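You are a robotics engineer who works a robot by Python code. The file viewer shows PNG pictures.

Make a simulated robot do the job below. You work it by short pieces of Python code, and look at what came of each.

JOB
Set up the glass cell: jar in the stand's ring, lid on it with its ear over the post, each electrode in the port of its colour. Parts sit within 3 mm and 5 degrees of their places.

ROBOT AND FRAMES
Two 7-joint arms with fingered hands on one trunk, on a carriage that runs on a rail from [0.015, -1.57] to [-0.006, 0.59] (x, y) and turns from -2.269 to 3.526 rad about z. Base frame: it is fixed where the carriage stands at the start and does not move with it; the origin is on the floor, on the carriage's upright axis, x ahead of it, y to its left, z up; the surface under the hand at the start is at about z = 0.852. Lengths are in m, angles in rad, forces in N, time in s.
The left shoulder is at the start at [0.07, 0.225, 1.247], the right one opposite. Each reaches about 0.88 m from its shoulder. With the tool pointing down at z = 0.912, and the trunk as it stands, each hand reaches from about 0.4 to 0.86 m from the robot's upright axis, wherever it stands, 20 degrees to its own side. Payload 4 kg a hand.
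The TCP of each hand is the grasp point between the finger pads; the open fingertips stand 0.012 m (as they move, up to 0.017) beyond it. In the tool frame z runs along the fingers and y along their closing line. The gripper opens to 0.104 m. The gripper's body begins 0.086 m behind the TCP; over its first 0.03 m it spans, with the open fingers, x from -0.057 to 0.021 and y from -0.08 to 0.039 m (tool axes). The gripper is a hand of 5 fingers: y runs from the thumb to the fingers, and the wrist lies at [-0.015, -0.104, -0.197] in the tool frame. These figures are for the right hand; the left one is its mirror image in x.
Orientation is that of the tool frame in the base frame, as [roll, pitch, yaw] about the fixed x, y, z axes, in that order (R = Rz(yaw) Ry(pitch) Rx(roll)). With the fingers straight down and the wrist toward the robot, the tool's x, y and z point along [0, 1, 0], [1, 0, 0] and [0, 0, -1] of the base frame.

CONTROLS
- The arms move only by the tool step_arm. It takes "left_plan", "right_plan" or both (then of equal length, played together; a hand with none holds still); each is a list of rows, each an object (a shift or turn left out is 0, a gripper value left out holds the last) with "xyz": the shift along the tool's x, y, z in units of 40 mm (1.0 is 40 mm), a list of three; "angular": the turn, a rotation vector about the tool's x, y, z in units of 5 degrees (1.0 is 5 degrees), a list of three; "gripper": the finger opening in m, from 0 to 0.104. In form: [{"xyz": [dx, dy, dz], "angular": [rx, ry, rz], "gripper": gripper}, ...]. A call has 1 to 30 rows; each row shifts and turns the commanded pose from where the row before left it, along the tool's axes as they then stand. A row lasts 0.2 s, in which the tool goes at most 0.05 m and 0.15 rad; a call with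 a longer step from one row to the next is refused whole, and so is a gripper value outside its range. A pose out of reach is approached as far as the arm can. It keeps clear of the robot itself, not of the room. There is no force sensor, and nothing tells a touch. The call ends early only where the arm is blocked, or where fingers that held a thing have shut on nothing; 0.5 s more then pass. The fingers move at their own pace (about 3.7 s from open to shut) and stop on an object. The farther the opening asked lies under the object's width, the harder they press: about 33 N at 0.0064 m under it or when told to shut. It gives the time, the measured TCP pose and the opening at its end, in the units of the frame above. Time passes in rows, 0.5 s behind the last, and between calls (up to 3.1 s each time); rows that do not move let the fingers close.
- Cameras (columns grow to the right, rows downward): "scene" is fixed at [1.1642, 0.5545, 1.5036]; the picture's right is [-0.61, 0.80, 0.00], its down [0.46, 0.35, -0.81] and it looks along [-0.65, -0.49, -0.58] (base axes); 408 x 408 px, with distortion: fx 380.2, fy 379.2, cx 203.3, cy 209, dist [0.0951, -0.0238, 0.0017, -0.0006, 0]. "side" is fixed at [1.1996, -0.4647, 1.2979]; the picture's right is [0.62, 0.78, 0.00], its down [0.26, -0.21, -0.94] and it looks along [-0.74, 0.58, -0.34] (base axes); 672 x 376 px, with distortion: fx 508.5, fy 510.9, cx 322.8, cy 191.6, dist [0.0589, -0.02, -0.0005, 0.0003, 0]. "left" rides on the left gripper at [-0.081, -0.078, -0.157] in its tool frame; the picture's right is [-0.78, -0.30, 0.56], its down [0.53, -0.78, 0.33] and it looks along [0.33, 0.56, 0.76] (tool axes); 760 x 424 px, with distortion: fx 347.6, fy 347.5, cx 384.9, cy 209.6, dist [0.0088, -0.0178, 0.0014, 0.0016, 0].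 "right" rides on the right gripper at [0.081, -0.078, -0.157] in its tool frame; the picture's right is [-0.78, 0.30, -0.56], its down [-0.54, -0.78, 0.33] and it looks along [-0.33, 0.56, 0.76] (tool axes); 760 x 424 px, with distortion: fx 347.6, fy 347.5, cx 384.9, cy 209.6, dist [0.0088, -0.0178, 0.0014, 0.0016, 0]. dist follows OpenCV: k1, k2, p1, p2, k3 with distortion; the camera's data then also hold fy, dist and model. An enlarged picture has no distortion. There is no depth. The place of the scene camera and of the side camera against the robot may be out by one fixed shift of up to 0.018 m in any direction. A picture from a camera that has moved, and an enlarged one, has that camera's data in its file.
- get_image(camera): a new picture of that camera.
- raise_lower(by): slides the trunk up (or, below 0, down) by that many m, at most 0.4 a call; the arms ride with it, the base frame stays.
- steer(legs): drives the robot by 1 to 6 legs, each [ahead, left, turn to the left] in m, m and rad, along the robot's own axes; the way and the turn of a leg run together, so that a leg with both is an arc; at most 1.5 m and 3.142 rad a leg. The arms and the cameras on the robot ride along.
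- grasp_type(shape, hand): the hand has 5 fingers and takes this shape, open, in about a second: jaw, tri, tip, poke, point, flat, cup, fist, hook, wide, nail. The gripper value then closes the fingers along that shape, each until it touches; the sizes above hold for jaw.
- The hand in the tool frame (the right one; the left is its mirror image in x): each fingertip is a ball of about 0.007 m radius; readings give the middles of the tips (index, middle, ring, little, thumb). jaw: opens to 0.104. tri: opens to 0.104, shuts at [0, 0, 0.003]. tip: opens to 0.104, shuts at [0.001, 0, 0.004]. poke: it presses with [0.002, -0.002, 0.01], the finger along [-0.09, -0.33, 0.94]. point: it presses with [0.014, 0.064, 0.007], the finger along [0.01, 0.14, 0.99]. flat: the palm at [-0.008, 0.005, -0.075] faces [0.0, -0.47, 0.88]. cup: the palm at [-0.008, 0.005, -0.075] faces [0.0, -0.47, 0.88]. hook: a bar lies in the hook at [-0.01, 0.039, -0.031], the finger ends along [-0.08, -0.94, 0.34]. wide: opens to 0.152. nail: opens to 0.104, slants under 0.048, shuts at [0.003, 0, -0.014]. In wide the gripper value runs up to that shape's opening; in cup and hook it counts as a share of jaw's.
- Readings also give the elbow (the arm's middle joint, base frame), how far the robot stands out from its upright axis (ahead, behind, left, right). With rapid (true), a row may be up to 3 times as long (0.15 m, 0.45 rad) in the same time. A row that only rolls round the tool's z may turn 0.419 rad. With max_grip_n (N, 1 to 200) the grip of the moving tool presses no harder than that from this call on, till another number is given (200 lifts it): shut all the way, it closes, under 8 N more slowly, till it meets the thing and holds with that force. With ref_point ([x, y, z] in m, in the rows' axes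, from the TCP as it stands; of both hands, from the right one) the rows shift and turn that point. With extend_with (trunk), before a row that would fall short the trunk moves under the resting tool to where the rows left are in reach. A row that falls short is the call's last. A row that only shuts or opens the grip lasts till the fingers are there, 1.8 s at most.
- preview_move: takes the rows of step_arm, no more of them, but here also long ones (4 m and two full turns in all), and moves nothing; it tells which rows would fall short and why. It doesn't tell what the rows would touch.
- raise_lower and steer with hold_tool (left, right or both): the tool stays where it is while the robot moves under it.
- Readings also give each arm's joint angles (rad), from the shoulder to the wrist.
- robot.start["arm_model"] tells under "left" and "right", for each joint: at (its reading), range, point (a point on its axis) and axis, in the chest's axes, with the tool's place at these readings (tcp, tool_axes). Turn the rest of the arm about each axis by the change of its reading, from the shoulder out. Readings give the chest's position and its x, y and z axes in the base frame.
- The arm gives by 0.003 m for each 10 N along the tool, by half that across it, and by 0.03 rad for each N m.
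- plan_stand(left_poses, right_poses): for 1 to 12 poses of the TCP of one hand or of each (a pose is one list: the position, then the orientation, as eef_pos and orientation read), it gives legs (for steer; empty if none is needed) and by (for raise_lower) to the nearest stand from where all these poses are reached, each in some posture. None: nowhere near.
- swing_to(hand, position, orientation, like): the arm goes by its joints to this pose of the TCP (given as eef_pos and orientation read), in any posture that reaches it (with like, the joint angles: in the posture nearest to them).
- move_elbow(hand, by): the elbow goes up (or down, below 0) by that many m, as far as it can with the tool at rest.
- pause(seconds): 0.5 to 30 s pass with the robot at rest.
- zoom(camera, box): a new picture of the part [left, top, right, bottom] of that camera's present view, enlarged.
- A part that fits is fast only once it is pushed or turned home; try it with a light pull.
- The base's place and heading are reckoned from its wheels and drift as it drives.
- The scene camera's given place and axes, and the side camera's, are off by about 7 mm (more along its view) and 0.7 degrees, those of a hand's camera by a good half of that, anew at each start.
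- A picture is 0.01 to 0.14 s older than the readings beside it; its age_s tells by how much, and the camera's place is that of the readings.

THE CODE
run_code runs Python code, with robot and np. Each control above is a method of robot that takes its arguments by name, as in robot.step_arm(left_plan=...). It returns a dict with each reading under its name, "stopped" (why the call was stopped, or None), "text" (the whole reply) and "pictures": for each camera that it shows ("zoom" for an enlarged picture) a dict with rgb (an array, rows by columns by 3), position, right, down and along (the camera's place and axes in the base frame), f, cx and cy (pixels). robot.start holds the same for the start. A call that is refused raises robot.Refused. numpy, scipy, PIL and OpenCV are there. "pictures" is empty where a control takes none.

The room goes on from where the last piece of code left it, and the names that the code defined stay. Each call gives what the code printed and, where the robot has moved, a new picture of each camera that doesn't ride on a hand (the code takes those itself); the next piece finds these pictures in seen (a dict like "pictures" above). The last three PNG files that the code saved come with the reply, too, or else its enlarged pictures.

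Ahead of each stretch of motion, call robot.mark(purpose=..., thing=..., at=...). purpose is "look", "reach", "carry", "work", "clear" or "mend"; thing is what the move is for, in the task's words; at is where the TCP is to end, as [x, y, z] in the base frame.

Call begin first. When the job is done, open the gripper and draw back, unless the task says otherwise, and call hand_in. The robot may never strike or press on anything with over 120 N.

Request:
begin()

```text
The code runs in /workdir/runs/start0.
time: 0.0
left_eef_pos: [0.5818, 0.2061, 1.1292]
left_orientation: [3.141, 0.0, 1.571]
left_gripper_width: 0.1034
left_shape: jaw
left_fingertips: [[-0.006, 0.0579, 0.0032], [0.0113, 0.0594, 0.0039], [0.0283, 0.0601, -0.0002], [0.043, 0.0569, -0.0194], [-0.0002, -0.0592, 0.0018]]
left_joint angles: [1.171, 0.726, -0.782, 1.904, 0.881, -1.737, 0.812]
left_elbow: [0.3173, 0.4386, 1.1552]
right_eef_pos: [0.553, -0.2698, 1.2218]
right_orientation: [3.14, -0.001, 1.571]
right_gripper_width: 0.1039
right_shape: jaw
right_fingertips: [[0.0056, 0.0584, 0.0032], [-0.0113, 0.0587, 0.0036], [-0.0279, 0.0586, -0.0005], [-0.0435, 0.0569, -0.0195], [0.0002, -0.059, 0.0019]]
right_joint angles: [1.426, 0.918, -0.824, 1.883, -1.981, 1.765, -2.393]
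right_elbow: [0.2878, -0.483, 1.2292]
trunk travel left (down, up): [-0.742, 0.198]
robot x, y, heading: [-0.0024, 0.0045, 0.003]
stands out: [0.658, 0.228, 0.811, 1.791]
chest position: [-0.0005, 0.0, 1.2473]
chest axes: [[1.0, 0.0, 0.0], [0.0, 1.0, 0.0], [0.0, 0.0, 1.0]]
at 0 s; pictures: scene, side
```

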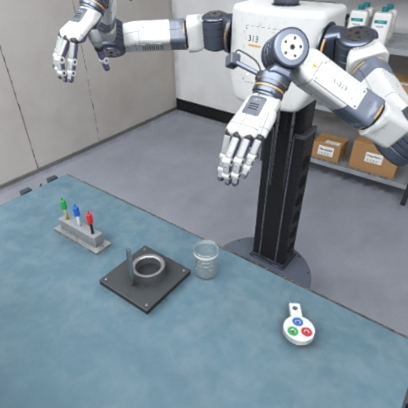

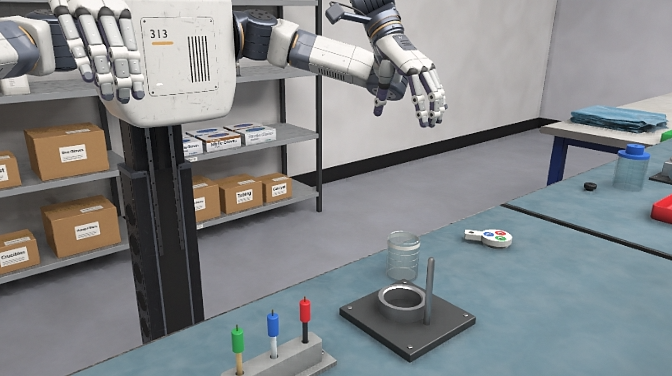

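```python
from PIL import Image
import cv2
print(robot.start.keys())
print(robot.start['arm_model'])
Z={}
def zoom(cam,box,name):
    r=robot.zoom(camera=cam,box=box)
    p=r['pictures']['zoom']
    Z[name]=p
    Image.fromarray(p['rgb']).save(name+'.png')
    print(name,p['rgb'].shape,{k:v for k,v in p.items() if k!='rgb'})
    return p
zoom('scene',[95,205,225,335],'s_stand')
zoom('scene',[265,290,335,360],'s_lid')
zoom('scene',[45,185,125,265],'s_el')
```

```text
dict_keys(['stopped', 'text', 'time', 'left_eef_pos', 'left_orientation', 'left_gripper_width', 'left_shape', 'left_fingertips', 'left_joint angles', 'left_elbow', 'right_eef_pos', 'right_orientation', 'right_gripper_width', 'right_shape', 'right_fingertips', 'right_joint angles', 'right_elbow', 'trunk travel left (down, up)', 'robot x, y, heading', 'stands out', 'chest position', 'chest axes', 'pictures', 'arm_model'])
{'left': {'at': [1.17059, 0.72693, -0.78261, 1.90468, 0.88122, -1.7359, 0.81175], 'range': [[-1.15192, 2.96706], [-0.40143, 2.56563], [-2.56563, 2.56563], [0.03491, 2.51327], [-2.86234, 2.86234], [-2.00713, 2.00713], [-3.00197, 3.00197]], 'point': [[0.07, 0.155, 0.0], [0.07, 0.225, 0.0], [0.1402, 0.2928, -0.0297], [0.3181, 0.4404, -0.0896], [0.3812, 0.3762, -0.0367], [0.4776, 0.2205, 0.0808], [0.5107, 0.2205, 0.0369]], 'axis': [[0.0, -1.0, 0.0], [0.3895, 0.0, 0.921], [-0.6882, -0.6646, 0.2911], [0.1593, -0.5298, -0.833], [-0.4433, 0.7156, -0.5399], [-0.5793, -0.6883, -0.4367], [-0.6019, -0.0001, 0.7986]], 'slides': [False, False, False, False, False, False, False], 'tcp': [0.5821, 0.2055, -0.1164], 'tool_axes': [[-0.0002, 1.0, 0.0], [1.0, 0.0002, 0.0001], [0.0001, 0.0, -1.0]]}, 'right': {'at': [1.42541, 0.91874, -0.8238, 1.88251, -1.98112, 1.76418, -2.39354], 'range': [[-1.15192, 2.96706], [-0.40143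, 2.56563], [-2.56563, 2.56563], [0.03491, 2.51327], [-2.86234, 2.86234], [-2.00713, 2.00713], [-3.00197, 3.00197]], 'point': [[0.07, -0.155, 0.0], [0.07, -0.225, 0.0], [0.1312, -0.3061, -0.009], [0.2876, -0.4863, -0.0181], [0.3502, -0.4304, 0.0439], [0.45, -0.2851, 0.1715], [0.4831, -0.2851, 0.1275]], 'axis': [[0.0, -1.0, 0.0], [-0.1448, 0.0, -0.9895], [0.6005, -0.7948, -0.0879], [-0.428, -0.4123, 0.8042], [0.4587, 0.6676, 0.5864], [-0.5433, 0.7329, -0.4094], [0.6019, 0.0001, -0.7986]], 'slides': [False, False, False, False, False, False, False], 'tcp': [0.5545, -0.2701, -0.0258], 'tool_axes': [[-0.0002, 1.0, 0.0], [1.0, 0.0002, 0.0001], [0.0001, 0.0, -1.0]]}}
s_stand (408, 408, 3) {'position': array([1.1642, 0.5545, 1.5036]), 'right': array([-0.6062,  0.7953,  0.    ]), 'down': array([ 0.4635,  0.3533, -0.8126]), 'along': array([-0.6463, -0.4926, -0.5828]), 'f': 1201.3, 'cx': 339.4, 'cy': 13.0, 'age_s': 0.019}
s_lid (408, 408, 3) {'position': array([1.1642, 0.5545, 1.5036]), 'right': array([-0.6062,  0.7953,  0.    ]), 'down': array([ 0.4635,  0.3533, -0.8126]), 'along': array([-0.6463, -0.4926, -0.5828]), 'f': 2245.5, 'cx': -358.6, 'cy': -471.2, 'age_s': 0.019}
s_el (408, 408, 3) {'position': array([1.1642, 0.5545, 1.5036]), 'right': array([-0.6062,  0.7953,  0.    ]), 'down': array([ 0.4635,  0.3533, -0.8126]), 'along': array([-0.6463, -0.4926, -0.5828]), 'f': 1945.8, 'cx': 801.6, 'cy': 122.9, 'age_s': 0.019}
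at 0 s; pictures: s_stand.png, s_lid.png, s_el.png
```

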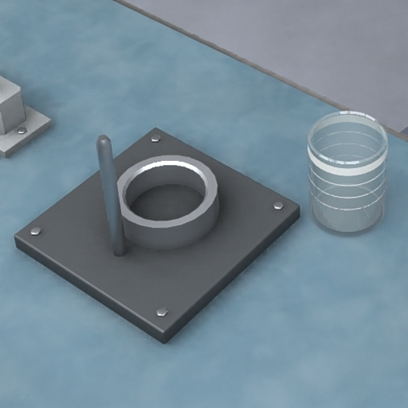

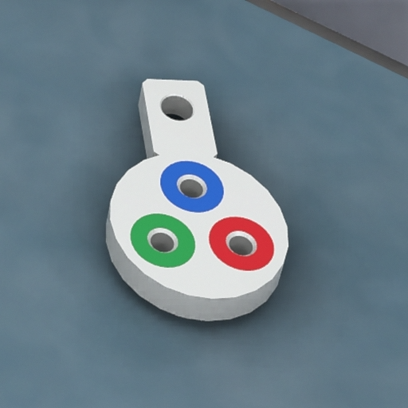

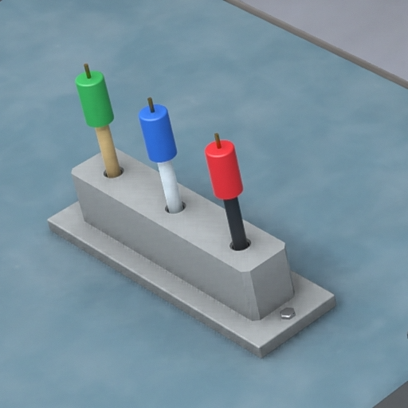

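```python
zoom('side',[325,220,495,370],'d_stand')
zoom('side',[450,210,530,265],'d_lid')
zoom('side',[205,285,355,376],'d_el')
```

```text
d_stand (378, 672, 3) {'position': array([ 1.1996, -0.4647,  1.2979]), 'right': array([0.621 , 0.7838, 0.    ]), 'down': array([ 0.2647, -0.2097, -0.9412]), 'along': array([-0.7378,  0.5845, -0.3377]), 'f': 1294.2, 'cx': 115.5, 'cy': -71.7, 'age_s': 0.045}
d_lid (378, 672, 3) {'position': array([ 1.1996, -0.4647,  1.2979]), 'right': array([0.621 , 0.7838, 0.    ]), 'down': array([ 0.2647, -0.2097, -0.9412]), 'along': array([-0.7378,  0.5845, -0.3377]), 'f': 3516.6, 'cx': -811.6, 'cy': -125.6, 'age_s': 0.045}
d_el (378, 672, 3) {'position': array([ 1.1996, -0.4647,  1.2979]), 'right': array([0.621 , 0.7838, 0.    ]), 'down': array([ 0.2647, -0.2097, -0.9412]), 'along': array([-0.7378,  0.5845, -0.3377]), 'f': 2139.4, 'cx': 515.1, 'cy': -389.4, 'age_s': 0.045}
at 0 s; pictures: d_stand.png, d_lid.png, d_el.png
```

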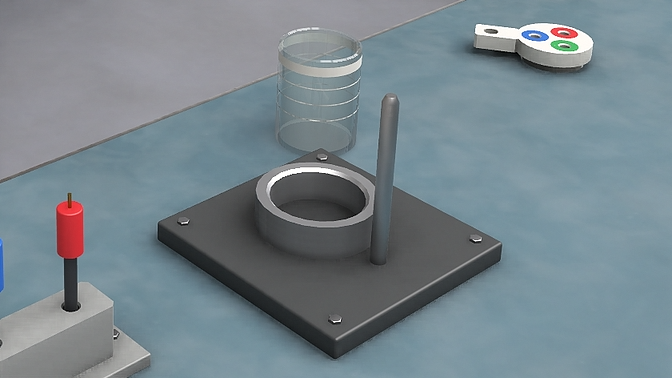

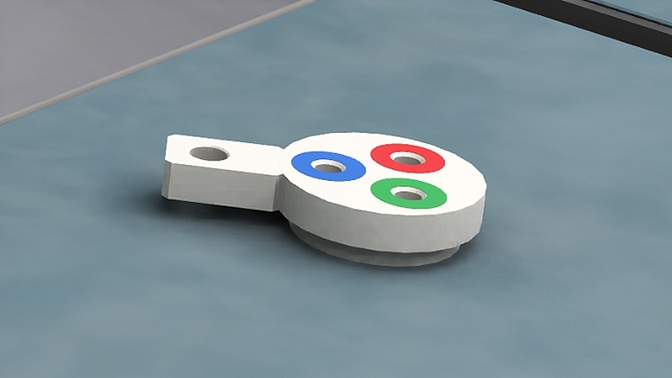

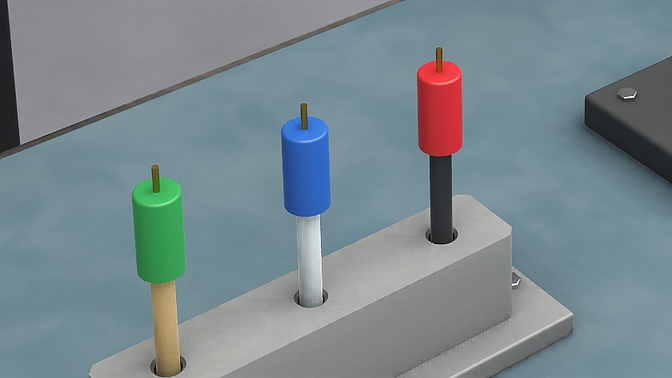

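```python
def img(cam,name):
    r=robot.get_image(camera=cam)
    p=r['pictures'][cam]
    Z[name]=p
    Image.fromarray(p['rgb']).save(name+'.png')
    print(name,p['rgb'].shape,{k:v for k,v in p.items() if k!='rgb'})
    return p
img('left','l0');img('right','r0')
print({k:v for k,v in robot.start['pictures']['scene'].items() if k!='rgb'})
```

```text
l0 (424, 760, 3) {'position': array([0.5038, 0.1252, 1.2885]), 'right': array([-0.2957, -0.7767, -0.5562]), 'down': array([-0.7771,  0.5342, -0.3327]), 'along': array([ 0.5556,  0.3339, -0.7615]), 'f': 347.6, 'cx': 384.9, 'cy': 209.6, 'fy': 347.5, 'dist': array([ 0.0088, -0.0178,  0.0014,  0.0016,  0.    ]), 'model': 'radial', 'age_s': 0.041}
r0 (424, 760, 3) {'position': array([ 0.476, -0.19 ,  1.377]), 'right': array([ 0.2972, -0.7747,  0.5581]), 'down': array([-0.777 , -0.5359, -0.3302]), 'along': array([ 0.5549, -0.3356, -0.7612]), 'f': 347.6, 'cx': 384.9, 'cy': 209.6, 'fy': 347.5, 'dist': array([ 0.0088, -0.0178,  0.0014,  0.0016,  0.    ]), 'model': 'radial', 'age_s': 0.034}
{'position': array([1.1642, 0.5545, 1.5036]), 'right': array([-0.6062,  0.7953,  0.    ]), 'down': array([ 0.4635,  0.3533, -0.8126]), 'along': array([-0.6463, -0.4926, -0.5828]), 'f': 380.2, 'cx': 203.3, 'cy': 209.0, 'fy': 379.2, 'dist': array([ 0.0951, -0.0238,  0.0017, -0.0006,  0.    ]), 'model': 'radial', 'age_s': 0.019}
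at 0 s; pictures: l0.png, r0.png
```

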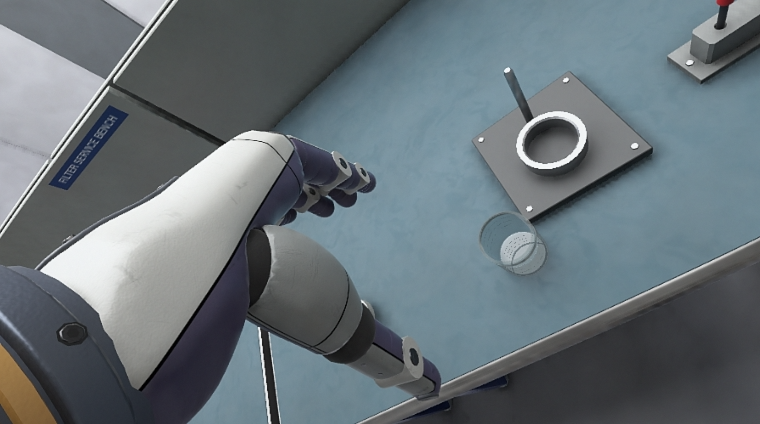

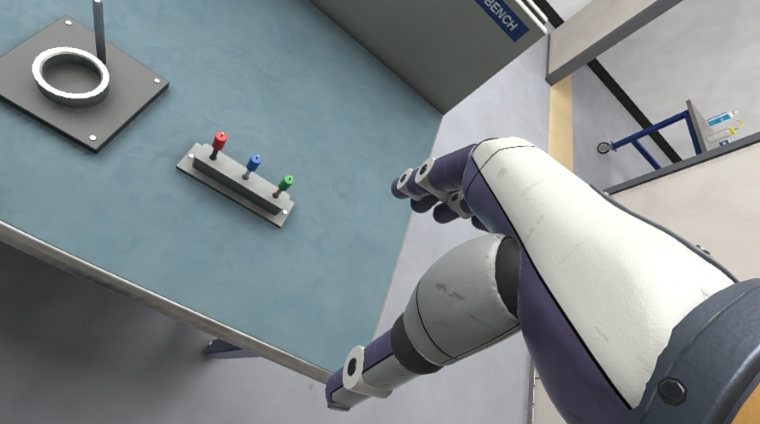

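```python
zoom('left',[455,50,675,235],'l_stand')
zoom('right',[0,0,190,160],'r_stand')
zoom('right',[165,120,315,235],'r_el')
```

```text
l_stand (422, 760, 3) {'position': array([0.5038, 0.1252, 1.2885]), 'right': array([-0.2957, -0.7767, -0.5562]), 'down': array([-0.7771,  0.5342, -0.3327]), 'along': array([ 0.5556,  0.3339, -0.7615]), 'f': 786.2, 'cx': -28.4, 'cy': 364.0, 'age_s': 0.041}
r_stand (422, 760, 3) {'position': array([ 0.476, -0.19 ,  1.377]), 'right': array([ 0.2972, -0.7747,  0.5581]), 'down': array([-0.777 , -0.5359, -0.3302]), 'along': array([ 0.5549, -0.3356, -0.7612]), 'f': 858.9, 'cx': 998.1, 'cy': 544.5, 'age_s': 0.034}
r_el (422, 760, 3) {'position': array([ 0.476, -0.19 ,  1.377]), 'right': array([ 0.2972, -0.7747,  0.5581]), 'down': array([-0.777 , -0.5359, -0.3302]), 'along': array([ 0.5549, -0.3356, -0.7612]), 'f': 1268.5, 'cx': 910.3, 'cy': 328.8, 'age_s': 0.034}
at 0 s; pictures: l_stand.png, r_stand.png, r_el.png
```

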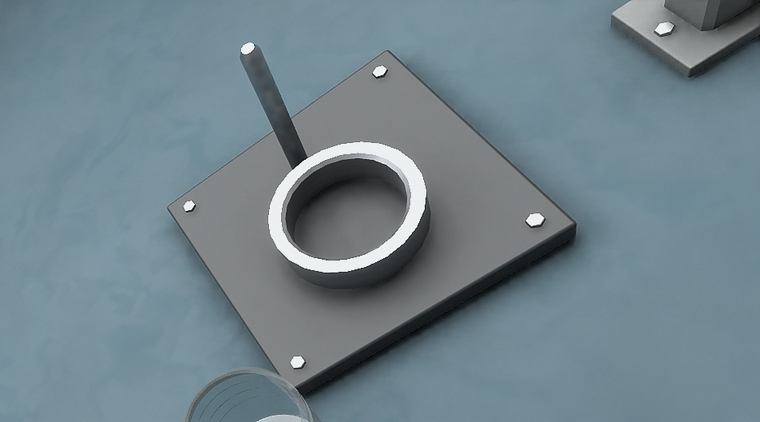

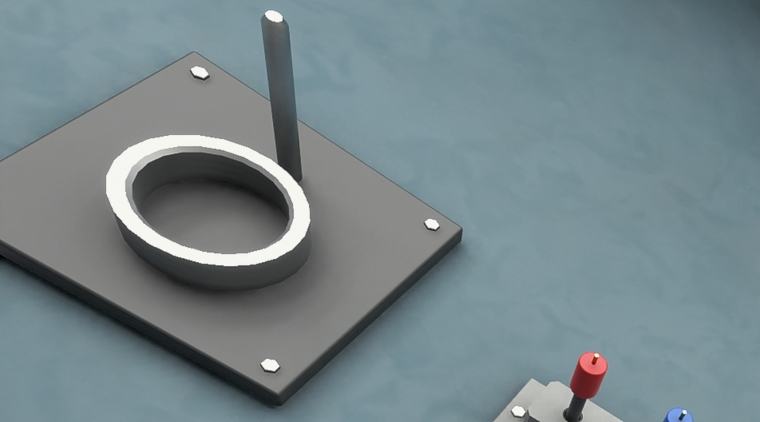

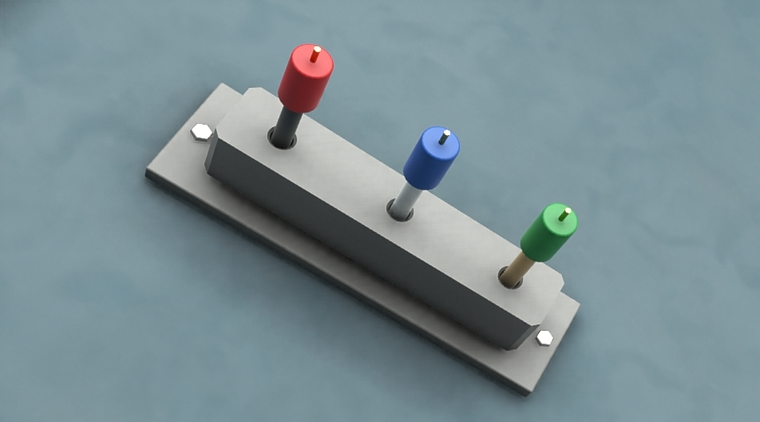

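```python
from scipy.spatial.transform import Rotation as Rot
from scipy.optimize import least_squares
np.set_printoptions(precision=4,suppress=True,linewidth=160)
def camR(p):
    M=np.stack([p['right'],p['down'],p['along']],1)
    u,s,vt=np.linalg.svd(M); return u@vt
def ray(p,uv):
    if 'dist' in p:
        K=np.array([[p['f'],0,p['cx']],[0,p['fy'],p['cy']],[0,0,1]])
        x=cv2.undistortPoints(np.array([[uv]],float),K,np.array(p['dist']))[0,0]
    else: x=[(uv[0]-p['cx'])/p['f'],(uv[1]-p['cy'])/p['f']]
    d=camR(p)@np.array([x[0],x[1],1.]); return np.array(p['position']),d/np.linalg.norm(d)
def proj(p,X):
    X=np.atleast_2d(X); c=(X-p['position'])@camR(p)
    if 'dist' in p:
        K=np.array([[p['f'],0,p['cx']],[0,p['fy'],p['cy']],[0,0,1]])
        return cv2.projectPoints(c,np.zeros(3),np.zeros(3),K,np.array(p['dist']))[0][:,0]
    return np.stack([p['f']*c[:,0]/c[:,2]+p['cx'],p['f']*c[:,1]/c[:,2]+p['cy']],1)
def onz(p,uv,z):
    o,d=ray(p,uv); return o+d*(z-o[2])/d[2]
def tri(obs):
    A=np.zeros((3,3));b=np.zeros(3);rs=[]
    for p,uv in obs:
        if isinstance(p,str): p=Z[p]
        o,d=ray(p,uv);M=np.eye(3)-np.outer(d,d);A+=M;b+=M@o;rs.append((M,o))
    X=np.linalg.solve(A,b)
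    return X,np.array([np.linalg.norm(M@(X-o)) for M,o in rs])*1000
OBS={
'A':[('s_stand',(278,205)),('d_stand',(322,156.5)),('l_stand',(297.5,362))],
'B':[('s_stand',(155,138.5)),('d_stand',(183,220)),('l_stand',(535,219)),('r_stand',(270,365.5))],
'C':[('s_stand',(35,230.5)),('d_stand',(335,318.5)),('l_stand',(379.5,71)),('r_stand',(431.5,224))],
'D':[('s_stand',(162,312)),('d_stand',(476,238)),('l_stand',(189,205.5)),('r_stand',(200,72))],
'post':[('s_stand',(103,137.5)),('d_stand',(390.5,95)),('l_stand',(247.5,48)),('r_stand',(274,16))],
'rtip':[('s_el',(217,134)),('d_el',(439,48)),('r_el',(317,49))],
'btip':[('s_el',(150,98)),('d_el',(303.5,104)),('r_el',(447,133))],
'gtip':[('s_el',(86,65)),('d_el',(155,166)),('r_el',(568,210.5))],
'rbolt':[('s_el',(288,312)),('l_stand',(665,28.5)),('r_el',(202,131.5))],
'rhole':[('s_el',(240,244)),('d_el',(442,236)),('r_el',(282,137.5))],
'bhole':[('s_el',(174.5,207)),('d_el',(311,298)),('r_el',(400,209.5))],
'ghole':[('s_el',(113,172)),('d_el',(168,367)),('r_el',(510.5,277))],
'Lb':[('s_lid',(191.5,186.5)),('d_lid',(328,165.5))],
'Lr':[('s_lid',(241,243))  ,('d_lid',(407.5,158))],
'Lg':[('s_lid',(162.5,240)),('d_lid',(408.5,193))],
'Le':[('s_lid',(177,107.5)),('d_lid',(209.5,153.5))],
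}
for k,o in OBS.items(): print(k,*tri(o))
```

```text
A [0.6841 0.1265 0.8633] [5.1019 6.5982 6.5975]
B [0.6845 0.0002 0.8627] [4.1529 5.0436 7.4394 3.3379]
C [0.8104 0.0013 0.8637] [4.3941 6.2385 8.8715 2.9838]
D [0.8089 0.128  0.8634] [4.4235 7.1725 9.1549 2.2378]
post [0.7865 0.0649 0.9713] [4.3167 7.8665 8.9049 1.7724]
rtip [ 0.736  -0.1267  0.9534] [3.1739 3.4071 2.1404]
btip [ 0.7366 -0.1769  0.9536] [3.197  3.1191 1.698 ]
gtip [ 0.7375 -0.227   0.9535] [2.9884 2.7085 1.3431]
rbolt [ 0.7377 -0.0963  0.8617] [2.8452 6.0683 4.6597]
rhole [ 0.736  -0.1271  0.885 ] [3.2039 3.2278 1.7357]
bhole [ 0.7367 -0.1773  0.8854] [2.9772 2.8476 1.3236]
ghole [ 0.7374 -0.2274  0.8854] [2.9518 2.6745 0.9602]
Lb [0.6525 0.4034 0.8606] [3.6213 3.6213]
Lr [0.6638 0.4272 0.8605] [3.7807 3.7807]
Lg [0.6787 0.4054 0.8604] [3.6611 3.6611]
Le [0.6241 0.3838 0.8603] [3.9426 3.9426]
at 0 s; pictures: none, as the robot has not moved
```

```python
zoom('scene',[172,226,240,294],'s_jar')
zoom('side',[347,222,459,285],'d_jar')
zoom('left',[448,205,578,280],'l_jar')
```

```text
s_jar (408, 408, 3) {'position': array([1.1642, 0.5545, 1.5036]), 'right': array([-0.6062,  0.7953,  0.    ]), 'down': array([ 0.4635,  0.3533, -0.8126]), 'along': array([-0.6463, -0.4926, -0.5828]), 'f': 2282.8, 'cx': 187.7, 'cy': -101.5, 'age_s': 0.019}
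d_jar (378, 672, 3) {'position': array([ 1.1996, -0.4647,  1.2979]), 'right': array([0.621 , 0.7838, 0.    ]), 'down': array([ 0.2647, -0.2097, -0.9412]), 'along': array([-0.7378,  0.5845, -0.3377]), 'f': 3065.0, 'cx': -145.5, 'cy': -181.8, 'age_s': 0.045}
l_jar (422, 760, 3) {'position': array([0.5038, 0.1252, 1.2885]), 'right': array([-0.2957, -0.7767, -0.5562]), 'down': array([-0.7771,  0.5342, -0.3327]), 'along': array([ 0.5556,  0.3339, -0.7615]), 'f': 1953.0, 'cx': -337.5, 'cy': 26.6, 'age_s': 0.041}
at 0 s; pictures: s_jar.png, d_jar.png, l_jar.png
```

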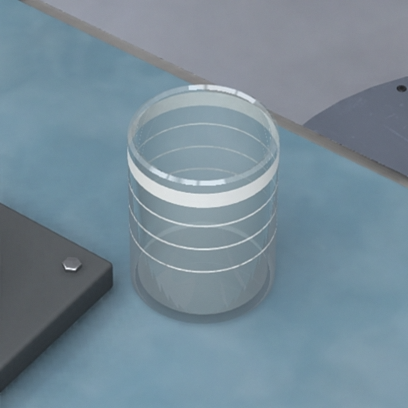

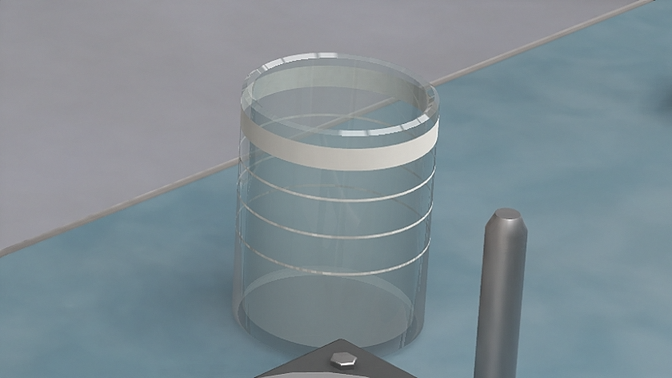

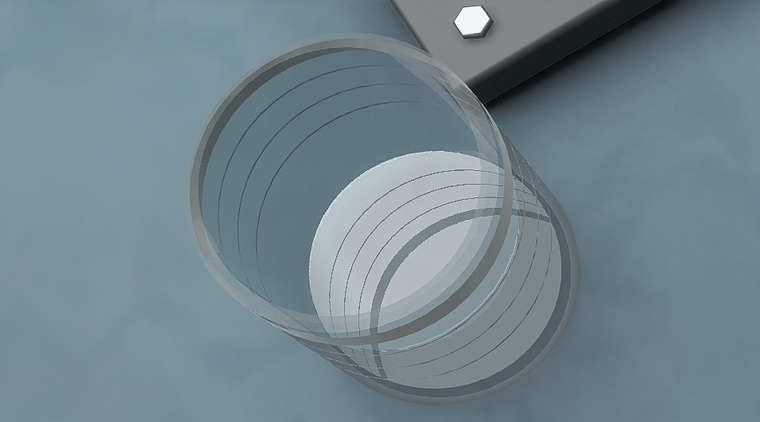

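```python
S=robot.start
def pose(r,h): return np.array(r[h+'_eef_pos']),Rot.from_euler('xyz',r[h+'_orientation']).as_matrix()
def tips(r,h):
    p,R=pose(r,h); return p+np.array(r[h+'_fingertips'])@R.T
def draw(name,pts=None,out=None,p=None,col=(255,0,0),curves=[],scale=1,rad=2):
    p=p or Z[name]; im=np.ascontiguousarray(p['rgb']).copy()
    if scale!=1: im=cv2.resize(im,None,fx=scale,fy=scale,interpolation=cv2.INTER_CUBIC)
    T=lambda uv:(uv+0.5)*scale-0.5
    if pts is not None:
        for u in T(proj(p,pts)): cv2.circle(im,(int(round(u[0]*16)),int(round(u[1]*16))),rad*16,col,1,cv2.LINE_AA,4)
    for c in curves:
        u=T(proj(p,c)); cv2.polylines(im,[np.round(u*16).astype(np.int32)],False,col,1,cv2.LINE_AA,4)
    Image.fromarray(im).save(out or name+'_o.png'); return im
zoom('scene',[195,105,285,195],'s_lh'); zoom('side',[340,45,490,135],'d_lh'); zoom('side',[30,15,190,110],'d_rh')
draw('s_lh',tips(S,'left'),scale=2);draw('d_lh',tips(S,'left'));draw('d_rh',tips(S,'right'));
```

```text
s_lh (408, 408, 3) {'position': array([1.1642, 0.5545, 1.5036]), 'right': array([-0.6062,  0.7953,  0.    ]), 'down': array([ 0.4635,  0.3533, -0.8126]), 'along': array([-0.6463, -0.4926, -0.5828]), 'f': 1729.1, 'cx': 37.7, 'cy': 471.5, 'age_s': 0.019}
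d_lh (378, 672, 3) {'position': array([ 1.1996, -0.4647,  1.2979]), 'right': array([0.621 , 0.7838, 0.    ]), 'down': array([ 0.2647, -0.2097, -0.9412]), 'along': array([-0.7378,  0.5845, -0.3377]), 'f': 2151.2, 'cx': -51.4, 'cy': 614.0, 'age_s': 0.045}
d_rh (378, 672, 3) {'position': array([ 1.1996, -0.4647,  1.2979]), 'right': array([0.621 , 0.7838, 0.    ]), 'down': array([ 0.2647, -0.2097, -0.9412]), 'along': array([-0.7378,  0.5845, -0.3377]), 'f': 2037.4, 'cx': 1175.6, 'cy': 696.8, 'age_s': 0.045}
at 0 s; pictures: s_lh_o.png, d_lh_o.png, d_rh_o.png
```

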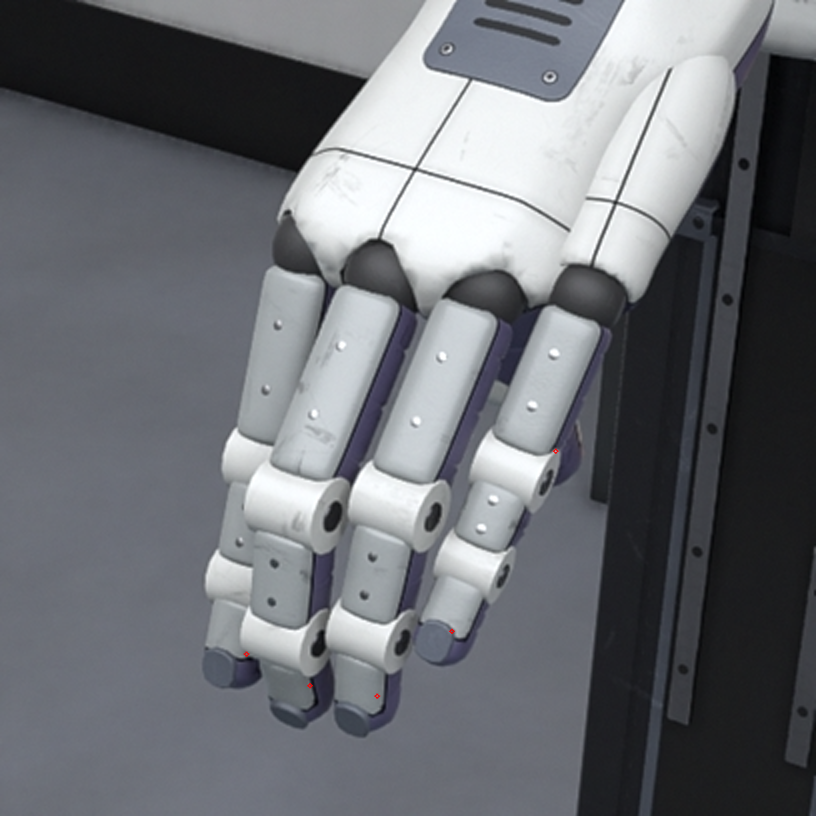

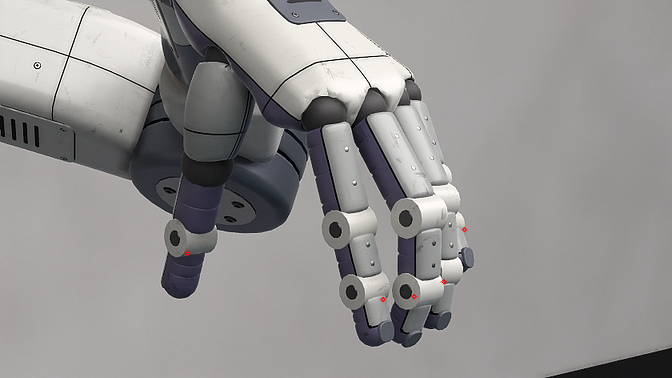

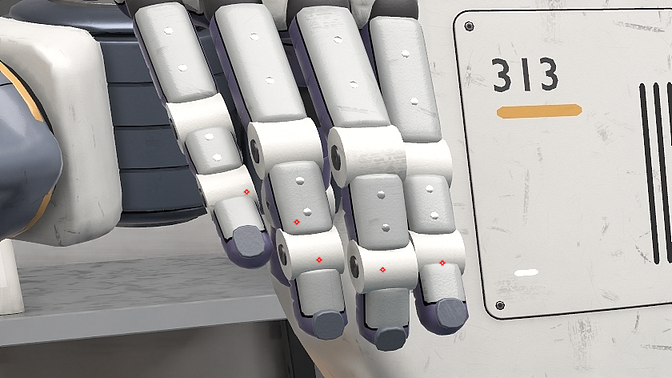

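```python
CAM={'s':0,'d':1,'l':2,'r':3}
CORR=np.zeros((4,6)); PN={}
def pid(name):
    p=Z[name]; return (name[0],)+tuple(np.round(p['position'],4))+tuple(np.round(p['along'],4))
def cor(name,C=None,pn=None):
    C=CORR if C is None else C; pn=PN if pn is None else pn
    p=dict(Z[name]); c=C[CAM[name[0]]]
    if name[0] in 'lr': c=c+pn.get(pid(name),0)
    R=camR(p); p['position']=np.array(p['position'])+R@c[:3]; R=R@Rot.from_rotvec(c[3:]).as_matrix()
    p['right'],p['down'],p['along']=R.T; return p
OBS['A']+= [('s_jar',(72,263)),('d_jar',(343.5,357.5)),('l_jar',(472,20))]
OBS['post']=[o for o in OBS['post'] if o[0]!='d_stand']+[('d_jar',(507.5,213))]
OBS['jartop']=[('s_jar',(204,135)),('d_jar',(340,94.5)),('l_jar',(352,189))]
tl=tips(S,'left');tr=tips(S,'right')
KN=[('s_lh',(117,331),tl[0]),('s_lh',(150,350),tl[1]),('s_lh',(183.5,354),tl[2]),('s_lh',(222.5,318.5),tl[3]),
('d_lh',(179,284),tl[4]),('d_lh',(373,330),tl[0]),('d_lh',(405,330),tl[1]),('d_lh',(435,314),tl[2]),
('d_rh',(248,243),tr[3]),('d_rh',(321,316),tr[2]),('d_rh',(384,328),tr[1]),('d_rh',(440,312),tr[0])]
SAMEZ=[['A','B','C','D'],['rtip','btip','gtip'],['rhole','bhole','ghole'],['Lb','Lr','Lg','Le']]
SIG={'jartop':0.001}
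PT={}
def perp(p,uv,X):
    o,d=ray(p,uv); v=X-o; e=v-d*(v@d); return e
def BA(verbose=True):
    global CORR,PN
    keys=list(OBS); 
    pids=sorted({pid(n) for k in keys for n,_ in OBS[k] if n[0] in 'lr'})
    X0=np.array([PT[k] if k in PT else tri([(cor(n),uv) for n,uv in OBS[k]])[0] for k in keys])
    names=sorted({n for k in keys for n,_ in OBS[k]}|{n for n,_,_ in KN})
    R0={n:camR(Z[n]) for n in names}; P0={n:np.array(Z[n]['position']) for n in names}; PI={n:(pids.index(pid(n)) if n[0] in 'lr' else None) for n in names}
    ob=[(i,names.index(n),R0[n].T@ray(Z[n],uv)[1],SIG.get(k,0.0004 if n[0] in 'sd' else 0.0003)) for i,k in enumerate(keys) for n,uv in OBS[k]]
    kn=[(names.index(n),R0[n].T@ray(Z[n],uv)[1],X) for n,uv,X in KN]
    oi=np.array([o[0] for o in ob]);on=np.array([o[1] for o in ob]);od=np.array([o[2] for o in ob]);os_=np.array([o[3] for o in ob])
    def unpack(x):
        return x[:24].reshape(4,6),x[24:27],x[27:27+6*len(pids)].reshape(-1,6),x[27+6*len(pids):].reshape(-1,3)
    def f(x):
        C,sh,pn,X=unpack(x); res=[]
        cs=np.array([C[CAM[n[0]]]+(pn[PI[n]] if PI[n] is not None else 0) for n in names])
        dR=Rot.from_rotvec(cs[:,3:]).as_matrix()
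        Rn=np.array([R0[n] for n in names]); Pn=np.array([P0[n] for n in names])+np.einsum('nij,nj->ni',Rn,cs[:,:3]); Rn=Rn@dR
        d=np.einsum('nij,nj->ni',Rn[on],od); v=X[oi]-Pn[on]; e=v-d*(v*d).sum(1)[:,None]
        res.append((e/os_[:,None]).ravel())
        for j,dd,Xk in kn:
            d=Rn[j]@dd; v=Xk-Pn[j]; res.append((v-d*(v@d))/0.003)
        for i,n in ((0,'s_stand'),(1,'d_stand')):
            res.append((C[i,:3]-camR(Z[n]).T@sh)/np.array([0.004,0.004,0.007])); res.append(C[i,3:]/0.008)
        for i in (2,3): res.append(C[i,:3]/np.array([0.0025,0.0025,0.004])); res.append(C[i,3:]/0.005)
        res.append(sh/0.009); res.append((pn[:,:3]/0.0009).ravel()); res.append((pn[:,3:]/0.0015).ravel())
        for g in SAMEZ:
            z=X[[keys.index(k) for k in g],2]; res.append((z-z.mean())/0.0002)
        res.append([(X[keys.index('A'),2]-0.866)/0.004])
        return np.concatenate(res)
    x0=np.concatenate([CORR.ravel(),np.zeros(3+6*len(pids)),X0.ravel()])
    s=least_squares(f,x0,loss='soft_l1',f_scale=2.5)
    C,sh,pn,X=unpack(s.x); CORR=C.copy(); PN=dict(zip(pids,pn))
    sd=np.sqrt(np.diag(np.linalg.inv(s.jac.T@s.jac))); sC,_,_,sX=unpack(sd)
    r=f(s.x)[:3*len(ob)].reshape(-1,3); r=np.linalg.norm(r,axis=1)*os_*1000
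    for i,k in enumerate(keys):
        PT[k]=X[i]
        if verbose: print(k,X[i],'sd',np.round(sX[i]*1000,1),'res',np.round(r[oi==i],1))
    print('corr',C,'\nsd',sC,'\nshift',sh,'cost',s.cost)
BA()
```

```text
A [0.6812 0.1295 0.8673] sd [1.5 1.2 1.4] res [0.2 0.1 0.2 0.2 0.2 0.2]
B [0.6827 0.0029 0.8673] sd [1.5 1.1 1.4] res [0.4 0.3 0.2 0.2]
C [0.8092 0.0042 0.8673] sd [1.7 1.2 1.4] res [0.4 0.  0.1 0.2]
D [0.8081 0.1307 0.8672] sd [1.6 1.3 1.4] res [0.4 0.1 0.1 0.2]
post [0.7854 0.0674 0.9756] sd [1.5 1.2 1.2] res [0.1 0.  0.1 0.1]
rtip [ 0.737  -0.1236  0.9607] sd [1.7 1.1 1.2] res [0.1 0.  0.1]
btip [ 0.7375 -0.1738  0.9607] sd [1.7 1.2 1.2] res [0.1 0.1 0.1]
gtip [ 0.7382 -0.224   0.9606] sd [1.8 1.3 1.2] res [0.3 0.1 0.1]
rbolt [ 0.7366 -0.0958  0.8616] sd [1.7 1.2 1.4] res [0.2 0.2 0.3]
rhole [ 0.7373 -0.1238  0.8921] sd [1.7 1.2 1.4] res [0.2 0.3 0.1]
bhole [ 0.7379 -0.1741  0.8921] sd [1.8 1.2 1.4] res [0.3 0.1 0.1]
ghole [ 0.7385 -0.2243  0.8921] sd [1.9 1.3 1.4] res [0.1 0.1 0. ]
Lb [0.6559 0.4084 0.8699] sd [1.7 1.9 1.7] res [0.1 0.1]
Lr [0.6674 0.4322 0.8699] sd [1.7 2.  1.7] res [0.1 0.1]
Lg [0.6823 0.4104 0.8699] sd [1.7 1.9 1.7] res [0.1 0.1]
Le [0.6275 0.3887 0.8698] sd [1.7 1.8 1.7] res [0.2 0.4]
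jartop [0.6407 0.1645 0.9253] sd [1.6 1.4 1.5] res [0.3 1.5 1.6]
corr [[-0.0028 -0.004  -0.0112 -0.0029  0.0042  0.0016]
 [ 0.0065 -0.0127 -0.0092 -0.0006 -0.0043 -0.0007]
 [ 0.0016  0.0029 -0.0006 -0.0043  0.0035  0.0028]
 [ 0.0001 -0.0007 -0.0018  0.0049  0.0003  0.0016]] 
sd [[0.0027 0.0025 0.0036 0.0028 0.0031 0.0024]
 [0.0028 0.0021 0.003  0.0025 0.0031 0.0023]
 [0.0016 0.0018 0.0016 0.0034 0.0032 0.003 ]
 [0.0017 0.0017 0.0018 0.0032 0.003  0.0027]] 
shift [0.0063 0.0024 0.0112] cost 14.662491418444844
at 0 s; pictures: none, as the robot has not moved
```

```python
zoom('scene',[110,232,178,300],'s_ring'); zoom('side',[350,268,462,331],'d_ring'); zoom('left',[488,106,618,180],'l_ring')
```

```text
s_ring (408, 408, 3) {'position': array([1.1642, 0.5545, 1.5036]), 'right': array([-0.6062,  0.7953,  0.    ]), 'down': array([ 0.4635,  0.3533, -0.8126]), 'along': array([-0.6463, -0.4926, -0.5828]), 'f': 2290.9, 'cx': 559.0, 'cy': -138.0, 'age_s': 0.019}
d_ring (378, 672, 3) {'position': array([ 1.1996, -0.4647,  1.2979]), 'right': array([0.621 , 0.7838, 0.    ]), 'down': array([ 0.2647, -0.2097, -0.9412]), 'along': array([-0.7378,  0.5845, -0.3377]), 'f': 3066.6, 'cx': -163.0, 'cy': -456.1, 'age_s': 0.045}
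l_ring (422, 760, 3) {'position': array([0.5038, 0.1252, 1.2885]), 'right': array([-0.2957, -0.7767, -0.5562]), 'down': array([-0.7771,  0.5342, -0.3327]), 'along': array([ 0.5556,  0.3339, -0.7615]), 'f': 1975.4, 'cx': -573.3, 'cy': 589.7, 'age_s': 0.041}
at 0 s; pictures: s_ring.png, d_ring.png, l_ring.png
```

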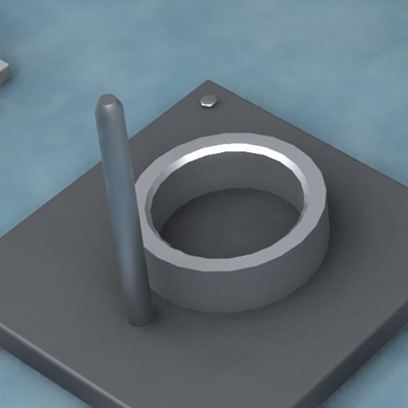

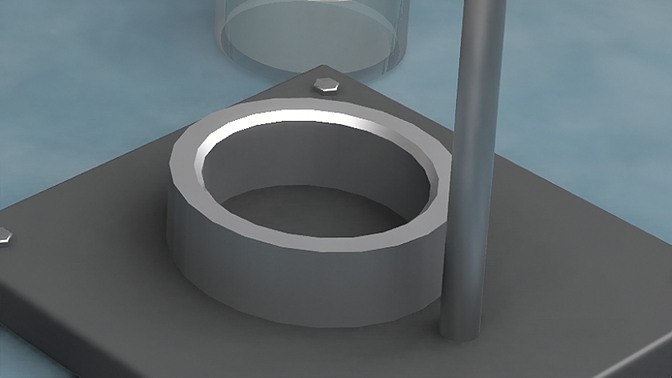

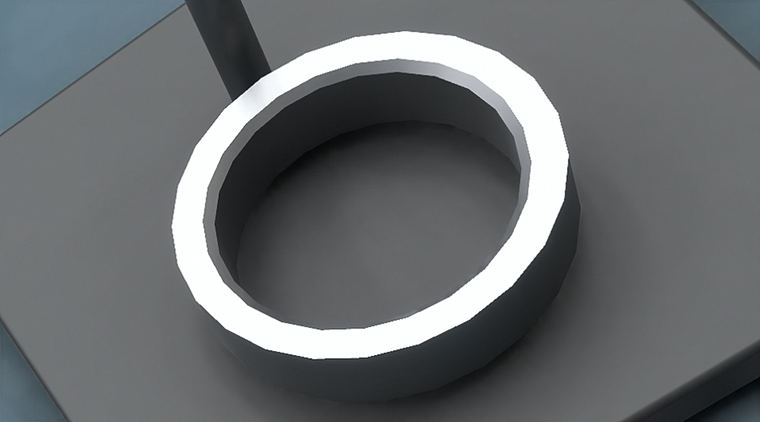

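```python
def circ(c,r,n=72,R=np.eye(3)):
    t=np.linspace(0,2*np.pi,n+1); return np.array(c)+np.stack([r*np.cos(t),r*np.sin(t),0*t],1)@R.T
def fitc(obs,x0,fix={}):
    ps={n:cor(n) for n in obs}
    def f(x):
        r=[np.linalg.norm(onz(ps[n],uv,x[2])[:2]-x[:2])-x[3] for n in obs for uv in obs[n]]
        return np.array(r+[(x[i]-v)*100 for i,v in fix.items()])*1000
    s=least_squares(f,x0); return s.x,np.round(np.std(s.fun),2)
ro=fitc({'l_ring':[(172,228),(405,31),(568,155),(318,358),(193,298),(530,78),(473,318),(195,150)],'d_ring':[(169,163),(310,97.5),(318,251),(220,227),(420,232)],'s_ring':[(327,195),(232,133),(222,271),(160,257),(300,243)]},[.735,.066,.888,.04]);print('ring outer',ro)
print('ring chamfer top',fitc({'l_ring':[(203,222),(398,59),(531,161),(326,329),(220,282),(499,97),(455,294)]},ro[0],{2:ro[0][2]}))
print('ring inner',fitc({'l_ring':[(215,222),(396,72),(521,167),(236,159),(491,108),(320,88)],'d_ring':[(202,178),(310,121),(429,182),(235,135),(400,145)],'s_ring':[(232,151),(304,198),(151,208)]},ro[0],{0:ro[0][0],1:ro[0][1]}))
print('ring bottom',fitc({'d_ring':[(320,327),(215,302),(420,309)],'s_ring':[(225,312),(300,285)]},ro[0],{0:ro[0][0],1:ro[0][1],3:ro[0][3]}))
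print('ring floor',fitc({'d_ring':[(310,185),(240,199)],'s_ring':[(235,188)],'l_ring':[(410,121)]},ro[0],{0:ro[0][0],1:ro[0][1],3:.0305}))
jt=fitc({'s_jar':[(127,138),(281,135),(204,84),(204,187)],'d_jar':[(241,92),(440,100),(335,52),(345,137)],'l_jar':[(187,210),(355,33),(515,185),(335,346)]},[.64,.164,.925,.03]);print('jar top',jt)
print('jar bot',fitc({'s_jar':[(204,323),(140,296),(268,296)],'d_jar':[(250,343),(410,345)],'l_jar':[(581,275),(440,404),(540,360)]},[.64,.164,.85,.03],{0:jt[0][0],1:jt[0][1],3:jt[0][3]}))
lt=fitc({'s_lid':[(107,222),(288,235),(200,298),(130,268),(260,283),(255,177),(130,173)],'d_lid':[(487,183),(350,132),(400,216),(310,199),(450,150)]},[.668,.417,.87,.035]);print('lid top',lt)
lc=(PT['Lb']+PT['Lr']+PT['Lg'])/3; print('lid centre',lc,[np.linalg.norm(PT[k]-lc) for k in ['Lb','Lr','Lg','Le']],[np.degrees(np.arctan2(*(PT[k]-lc)[1::-1])) for k in ['Lb','Lr','Lg','Le']])
print('lid lower edge',fitc({'d_lid':[(400,251),(320,237),(460,241)],'s_lid':[(200,321)]},lt[0],{0:lt[0][0],1:lt[0][1],3:lt[0][3]}))
print('lid plug',fitc({'d_lid':[(385,267),(320,254),(450,256),(293,232),(460,246)]},lt[0],{0:lt[0][0],1:lt[0][1]}))
print('ear hole',fitc({'s_lid':[(161,107),(193,108),(177,95),(177,120)],'d_lid':[(190,153),(229,154)]},list(PT['Le'])+[.006],{2:PT['Le'][2]}))
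print('port mouth',fitc({'s_lid':[(147,239),(178,241),(162,227),(162,252)],'d_lid':[(389,193),(428,193)]},list(PT['Lg'])+[.006],{2:PT['Lg'][2]}))
print('port colour',fitc({'s_lid':[(130,238),(195,242),(162,213),(163,267)],'d_lid':[(370,192),(447,195)]},list(PT['Lg'])+[.006],{2:PT['Lg'][2]}))
def width(n,u1,u2,X):
    p=cor(n); return np.linalg.norm(perp(p,u1,X)-perp(p,u2,X))
def zof(n,uv,xy):
    o,d=ray(cor(n),uv); t=((np.array(xy[:2])-o[:2])@d[:2])/(d[:2]@d[:2]); return o[2]+t*d[2]
print('post d',width('d_ring',(456,100),(498,102),PT['post']-[0,0,.04]),'post-ring',PT['post']-ro[0][:3])
print('cap d',width('d_el',(282,165),(329,165),PT['btip']-[0,0,.02]),'shaft',width('d_el',(298,250),(321,250),PT['btip']-[0,0,.05]),'hole',width('d_el',(294,298),(328,298),PT['bhole']))
print('shafts',width('d_el',(430,200),(452,200),PT['rtip']-[0,0,.05]),width('d_el',(153,320),(177,320),PT['gtip']-[0,0,.05]))
print('cap top',zof('d_el',(304.5,128),PT['btip']),'cap bot',zof('d_el',(308,205),PT['btip']))
```

```text
ring outer (array([0.7348, 0.0669, 0.8879, 0.038 ]), np.float64(0.44))
ring chamfer top (array([0.7351, 0.067 , 0.8879, 0.0317]), np.float64(0.22))
ring inner (array([0.7348, 0.0669, 0.8856, 0.0296]), np.float64(0.43))
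ring bottom (array([0.7348, 0.0669, 0.8657, 0.038 ]), np.float64(0.4))
ring floor (array([0.7348, 0.0669, 0.9016, 0.0305]), np.float64(10.71))
jar top (array([0.6412, 0.1649, 0.9264, 0.0299]), np.float64(0.61))
jar bot (array([0.6412, 0.1649, 0.8529, 0.0299]), np.float64(1.09))
lid top (array([0.6687, 0.4165, 0.8697, 0.0306]), np.float64(1.04))
lid centre [0.6686 0.417  0.8699] [np.float64(0.015280663546052987), np.float64(0.015269004940154922), np.float64(0.015296839076888955), np.float64(0.04989076579573962)] [np.float64(-145.68872847851537), np.float64(94.40658718625163), np.float64(-25.603270010231014), np.float64(-145.44492771567687)]
lid lower edge (array([0.6687, 0.4165, 0.8586, 0.0306]), np.float64(0.61))
lid plug (array([0.6687, 0.4165, 0.8502, 0.0246]), np.float64(0.47))
ear hole (array([0.6273, 0.3887, 0.8698, 0.0058]), np.float64(0.09))
port mouth (array([0.6822, 0.4104, 0.8699, 0.0054]), np.float64(0.3))
port colour (array([0.6823, 0.4103, 0.8699, 0.0111]), np.float64(0.11))
post d 0.010015651986797379 post-ring [0.0506 0.0005 0.0877]
cap d 0.014016464393603205 shaft 0.006969148997848007 hole 0.010399396457416788
shafts 0.0069845318776955425 0.00688475917068476
cap top 0.9524635938032944 cap bot 0.9253779738903528
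at 0 s; pictures: none, as the robot has not moved
```

```python
def Rdown(th):
    t=np.radians(th); y=np.array([np.cos(t),np.sin(t),0]); z=np.array([0,0,-1.]); return np.stack([np.cross(y,z),y,z],1)
def P6(p,R): return [float(v) for v in list(p)+list(Rot.from_matrix(R).as_euler('xyz'))]
AM={h:{k:np.array(v) for k,v in S['arm_model'][h].items()} for h in ('left','right')}
def fk(q,h='left'):
    m=AM[h]; R=np.eye(3); t=np.zeros(3); pts=[]
    Rs=Rot.from_rotvec(m['axis']*(np.array(q)-m['at'])[:,None]).as_matrix()
    for i in range(7):
        pts.append(R@m['point'][i]+t)
        t=t+R@(m['point'][i]-Rs[i]@m['point'][i]); R=R@Rs[i]
    return R@m['tcp']+t,R@m['tool_axes'].T,np.array(pts)
def ik(p,R,q0,chest,h='left'):
    cp,cR=chest; p=cR.T@(p-cp); R=cR.T@R; m=AM[h]; mid=m['range'].mean(1); half=np.diff(m['range'])[:,0]/2
    def f(q):
        a,B,_=fk(q,h); return np.concatenate([(a-p)*1000,Rot.from_matrix(B@R.T).as_rotvec()*300,0.5*((q-mid)/half)**3,0.05*(q-q0)])
    s=least_squares(f,np.clip(q0,m['range'][:,0]+1e-3,m['range'][:,1]-1e-3),bounds=(m['range'][:,0],m['range'][:,1]))
    return s.x,np.linalg.norm(s.fun[:6]),cR@fk(s.x,h)[2][3]+cp
poses=[('jar',[.641,.165,.91],-70),('jar->',[.735,.067,.925],-70),('jar45',[.641,.165,.91],45),('jar45->',[.735,.067,.925],45),('lid',[.669,.417,.867],-85),('lid mid',[.70,.25,1.0],-10),('lid->',[.735,.067,.947],60),('g',[.738,-.224,.945],-30),('g',[.738,-.224,1.04],-60),('r',[.737,-.124,.945],-30),('cell',[.735,.067,1.05],-30),('cell',[.735,.067,.97],30),('cell',[.735,.067,.97],-90)]
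for (y,a,dz) in [(0,0,0),(0.05,-0.6,-0.05),(0.1,-0.8,0)]:
    ch=(np.array([0,y,1.2473+dz]),Rot.from_euler('z',a).as_matrix()); q=AM['left']['at'].copy(); print('stand',y,a,dz)
    for n,p,th in poses:
        q,e,el=ik(np.array(p),Rdown(th),q,ch); print('  ',n,th,np.round(q,2),round(e,1),el)
print(robot.plan_stand(left_poses=[P6(p,Rdown(th)) for n,p,th in poses if n!='lid mid'])['text'])
```

```text
stand 0 0 0
   jar -70 [ 1.02  0.58 -1.    1.19  1.53 -1.16 -0.84] 0.0 [0.3258 0.3972 1.1028]
   jar-> -70 [ 1.29  0.05 -0.95  0.33  1.5  -1.16 -1.15] 0.0 [0.3999 0.2245 1.1629]
   jar45 45 [ 1.33  0.46 -1.63  1.45  0.74 -1.56  1.86] 0.0 [0.3741 0.3578 1.1706]
   jar45-> 45 [ 1.32 -0.02 -1.47  0.7   0.68 -1.44  1.59] 0.0 [0.3996 0.1987 1.1658]
   lid -85 [ 1.28  0.5  -1.69  0.12  2.41 -1.47 -1.99] 29.8 [0.3649 0.3699 1.1578]
   lid mid -10 [ 1.25  0.74 -1.21  1.38  1.04 -1.07  0.46] 0.0 [0.322  0.4414 1.1723]
   lid-> 60 [ 1.37 -0.18 -1.44  0.41  0.7  -1.52  1.69] 0.0 [0.3949 0.1441 1.185 ]
   g -30 [ 1.38 -0.4  -1.57  0.33  1.24 -0.73  0.33] 43.6 [0.3694 0.0738 1.1883]
   g -60 [ 1.54 -0.4  -1.57  0.22  1.85 -0.88 -0.52] 49.6 [0.375  0.0738 1.2382]
   r -30 [ 1.36 -0.29 -1.36  0.33  1.17 -0.82  0.12] 0.0 [0.3835 0.1086 1.1831]
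   cell -30 [ 1.42  0.33 -1.26  1.06  1.2  -1.09  0.18] 0.0 [0.3945 0.3182 1.2029]
   cell 30 [ 1.39  0.13 -1.49  0.95  0.75 -1.39  1.42] 0.0 [0.4047 0.2478 1.1884]
   cell -90 [ 1.45 -0.02 -1.5   0.12  2.13 -1.36 -1.53] 20.5 [0.4071 0.1983 1.2072]
stand 0.05 -0.6 -0.05
   jar -70 [ 0.71  1.6  -1.    1.77  1.93 -0.72 -0.67] 0.0 [0.3875 0.4699 1.199 ]
   jar-> -70 [ 0.88  1.13 -0.81  1.38  1.6  -1.07 -0.56] 0.0 [0.4632 0.3704 1.1072]
   jar45 45 [ 1.3   1.29 -1.54  1.99  0.85 -1.72  2.1 ] 0.0 [0.4559 0.4002 1.1675]
   jar45-> 45 [ 1.52  0.93 -1.72  1.5   0.96 -1.65  2.  ] 0.0 [0.5128 0.2869 1.1829]
   lid -85 [ 0.49  1.6  -1.06  0.96 -0.5   1.24  1.27] 0.0 [0.3869 0.4703 1.1954]
   lid mid -10 [-0.36  2.51 -0.59  1.87  1.08  0.01  1.6 ] 0.0 [0.3939 0.3077 1.4419]
   lid-> 60 [-1.13  2.49  0.62  1.39  1.54 -1.4   2.27] 0.0 [0.5089 0.2134 1.3004]
   g -30 [-1.15  2.57  0.77  1.45  1.32 -0.58  1.19] 78.3 [0.5083 0.1852 1.3032]
   g -60 [-1.15  2.57  0.92  1.23  2.   -0.61  0.06] 43.4 [0.5074 0.1837 1.3058]
   r -30 [-1.15  2.57  0.66  1.39  1.45 -0.55  1.06] 5.3 [0.5089 0.1865 1.3015]
   cell -30 [-0.65  2.09  0.46  1.66  1.61 -0.72  0.6 ] 0.0 [0.449  0.3671 1.3277]
   cell 30 [-0.98  2.35  0.57  1.62  1.3  -1.18  1.95] 0.0 [0.4934 0.2695 1.3214]
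   cell -90 [-0.98  2.26  0.34  1.21 -0.14  0.88  1.66] 0.0 [0.4907 0.2999 1.3053]
stand 0.1 -0.8 0
   jar -70 [ 0.95  1.75 -1.49  1.82  2.02 -0.45 -0.72] 0.0 [0.4292 0.466  1.2734]
   jar-> -70 [ 0.43  1.3  -0.53  1.45  1.64 -0.88 -0.52] 0.0 [0.4837 0.3906 1.162 ]
   jar45 45 [-0.86  2.02  0.18  2.01  1.05 -1.29  2.53] 0.0 [0.517  0.3289 1.3301]
   jar45-> 45 [-1.11  2.33  0.41  1.55  1.37 -1.17  2.32] 0.0 [0.5388 0.2146 1.3365]
   lid -85 [-0.06  1.74 -1.19  1.05  0.25  1.07  0.85] 0.0 [0.4596 0.4352 1.2854]
   lid mid -10 [ 0.72  1.97 -1.16  1.96  1.08 -0.66  1.07] 0.0 [0.3908 0.4801 1.3397]
   lid-> 60 [ 1.48  1.04 -1.75  1.45  1.07 -1.74  2.29] 0.0 [0.5446 0.2674 1.2272]
   g -30 [ 1.23  0.62 -1.25  1.09  0.81 -1.07  0.83] 0.0 [0.5307 0.1365 1.156 ]
   g -60 [ 1.34  0.67 -1.12  1.05  1.21 -1.09  0.07] 0.0 [0.5412 0.1494 1.1911]
   r -30 [ 1.1   0.9  -1.15  1.42  0.81 -1.09  0.85] 0.0 [0.5354 0.239  1.1517]
   cell -30 [ 1.01  1.47 -0.97  1.77  1.16 -1.09  0.65] 0.0 [0.4857 0.4059 1.2299]
   cell 30 [ 1.33  1.21 -1.49  1.68  0.84 -1.6   1.84] 0.0 [0.5276 0.3255 1.2147]
   cell -90 [ 0.61  1.23 -0.51  1.32  1.78 -1.21 -0.94] 0.0 [0.4964 0.3675 1.157 ]
legs: [[-0.0007, 0.0678, 0.0], [0.0, 0.0, -1.047]]
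by: 0.0
at 0 s; pictures: scene, side
```

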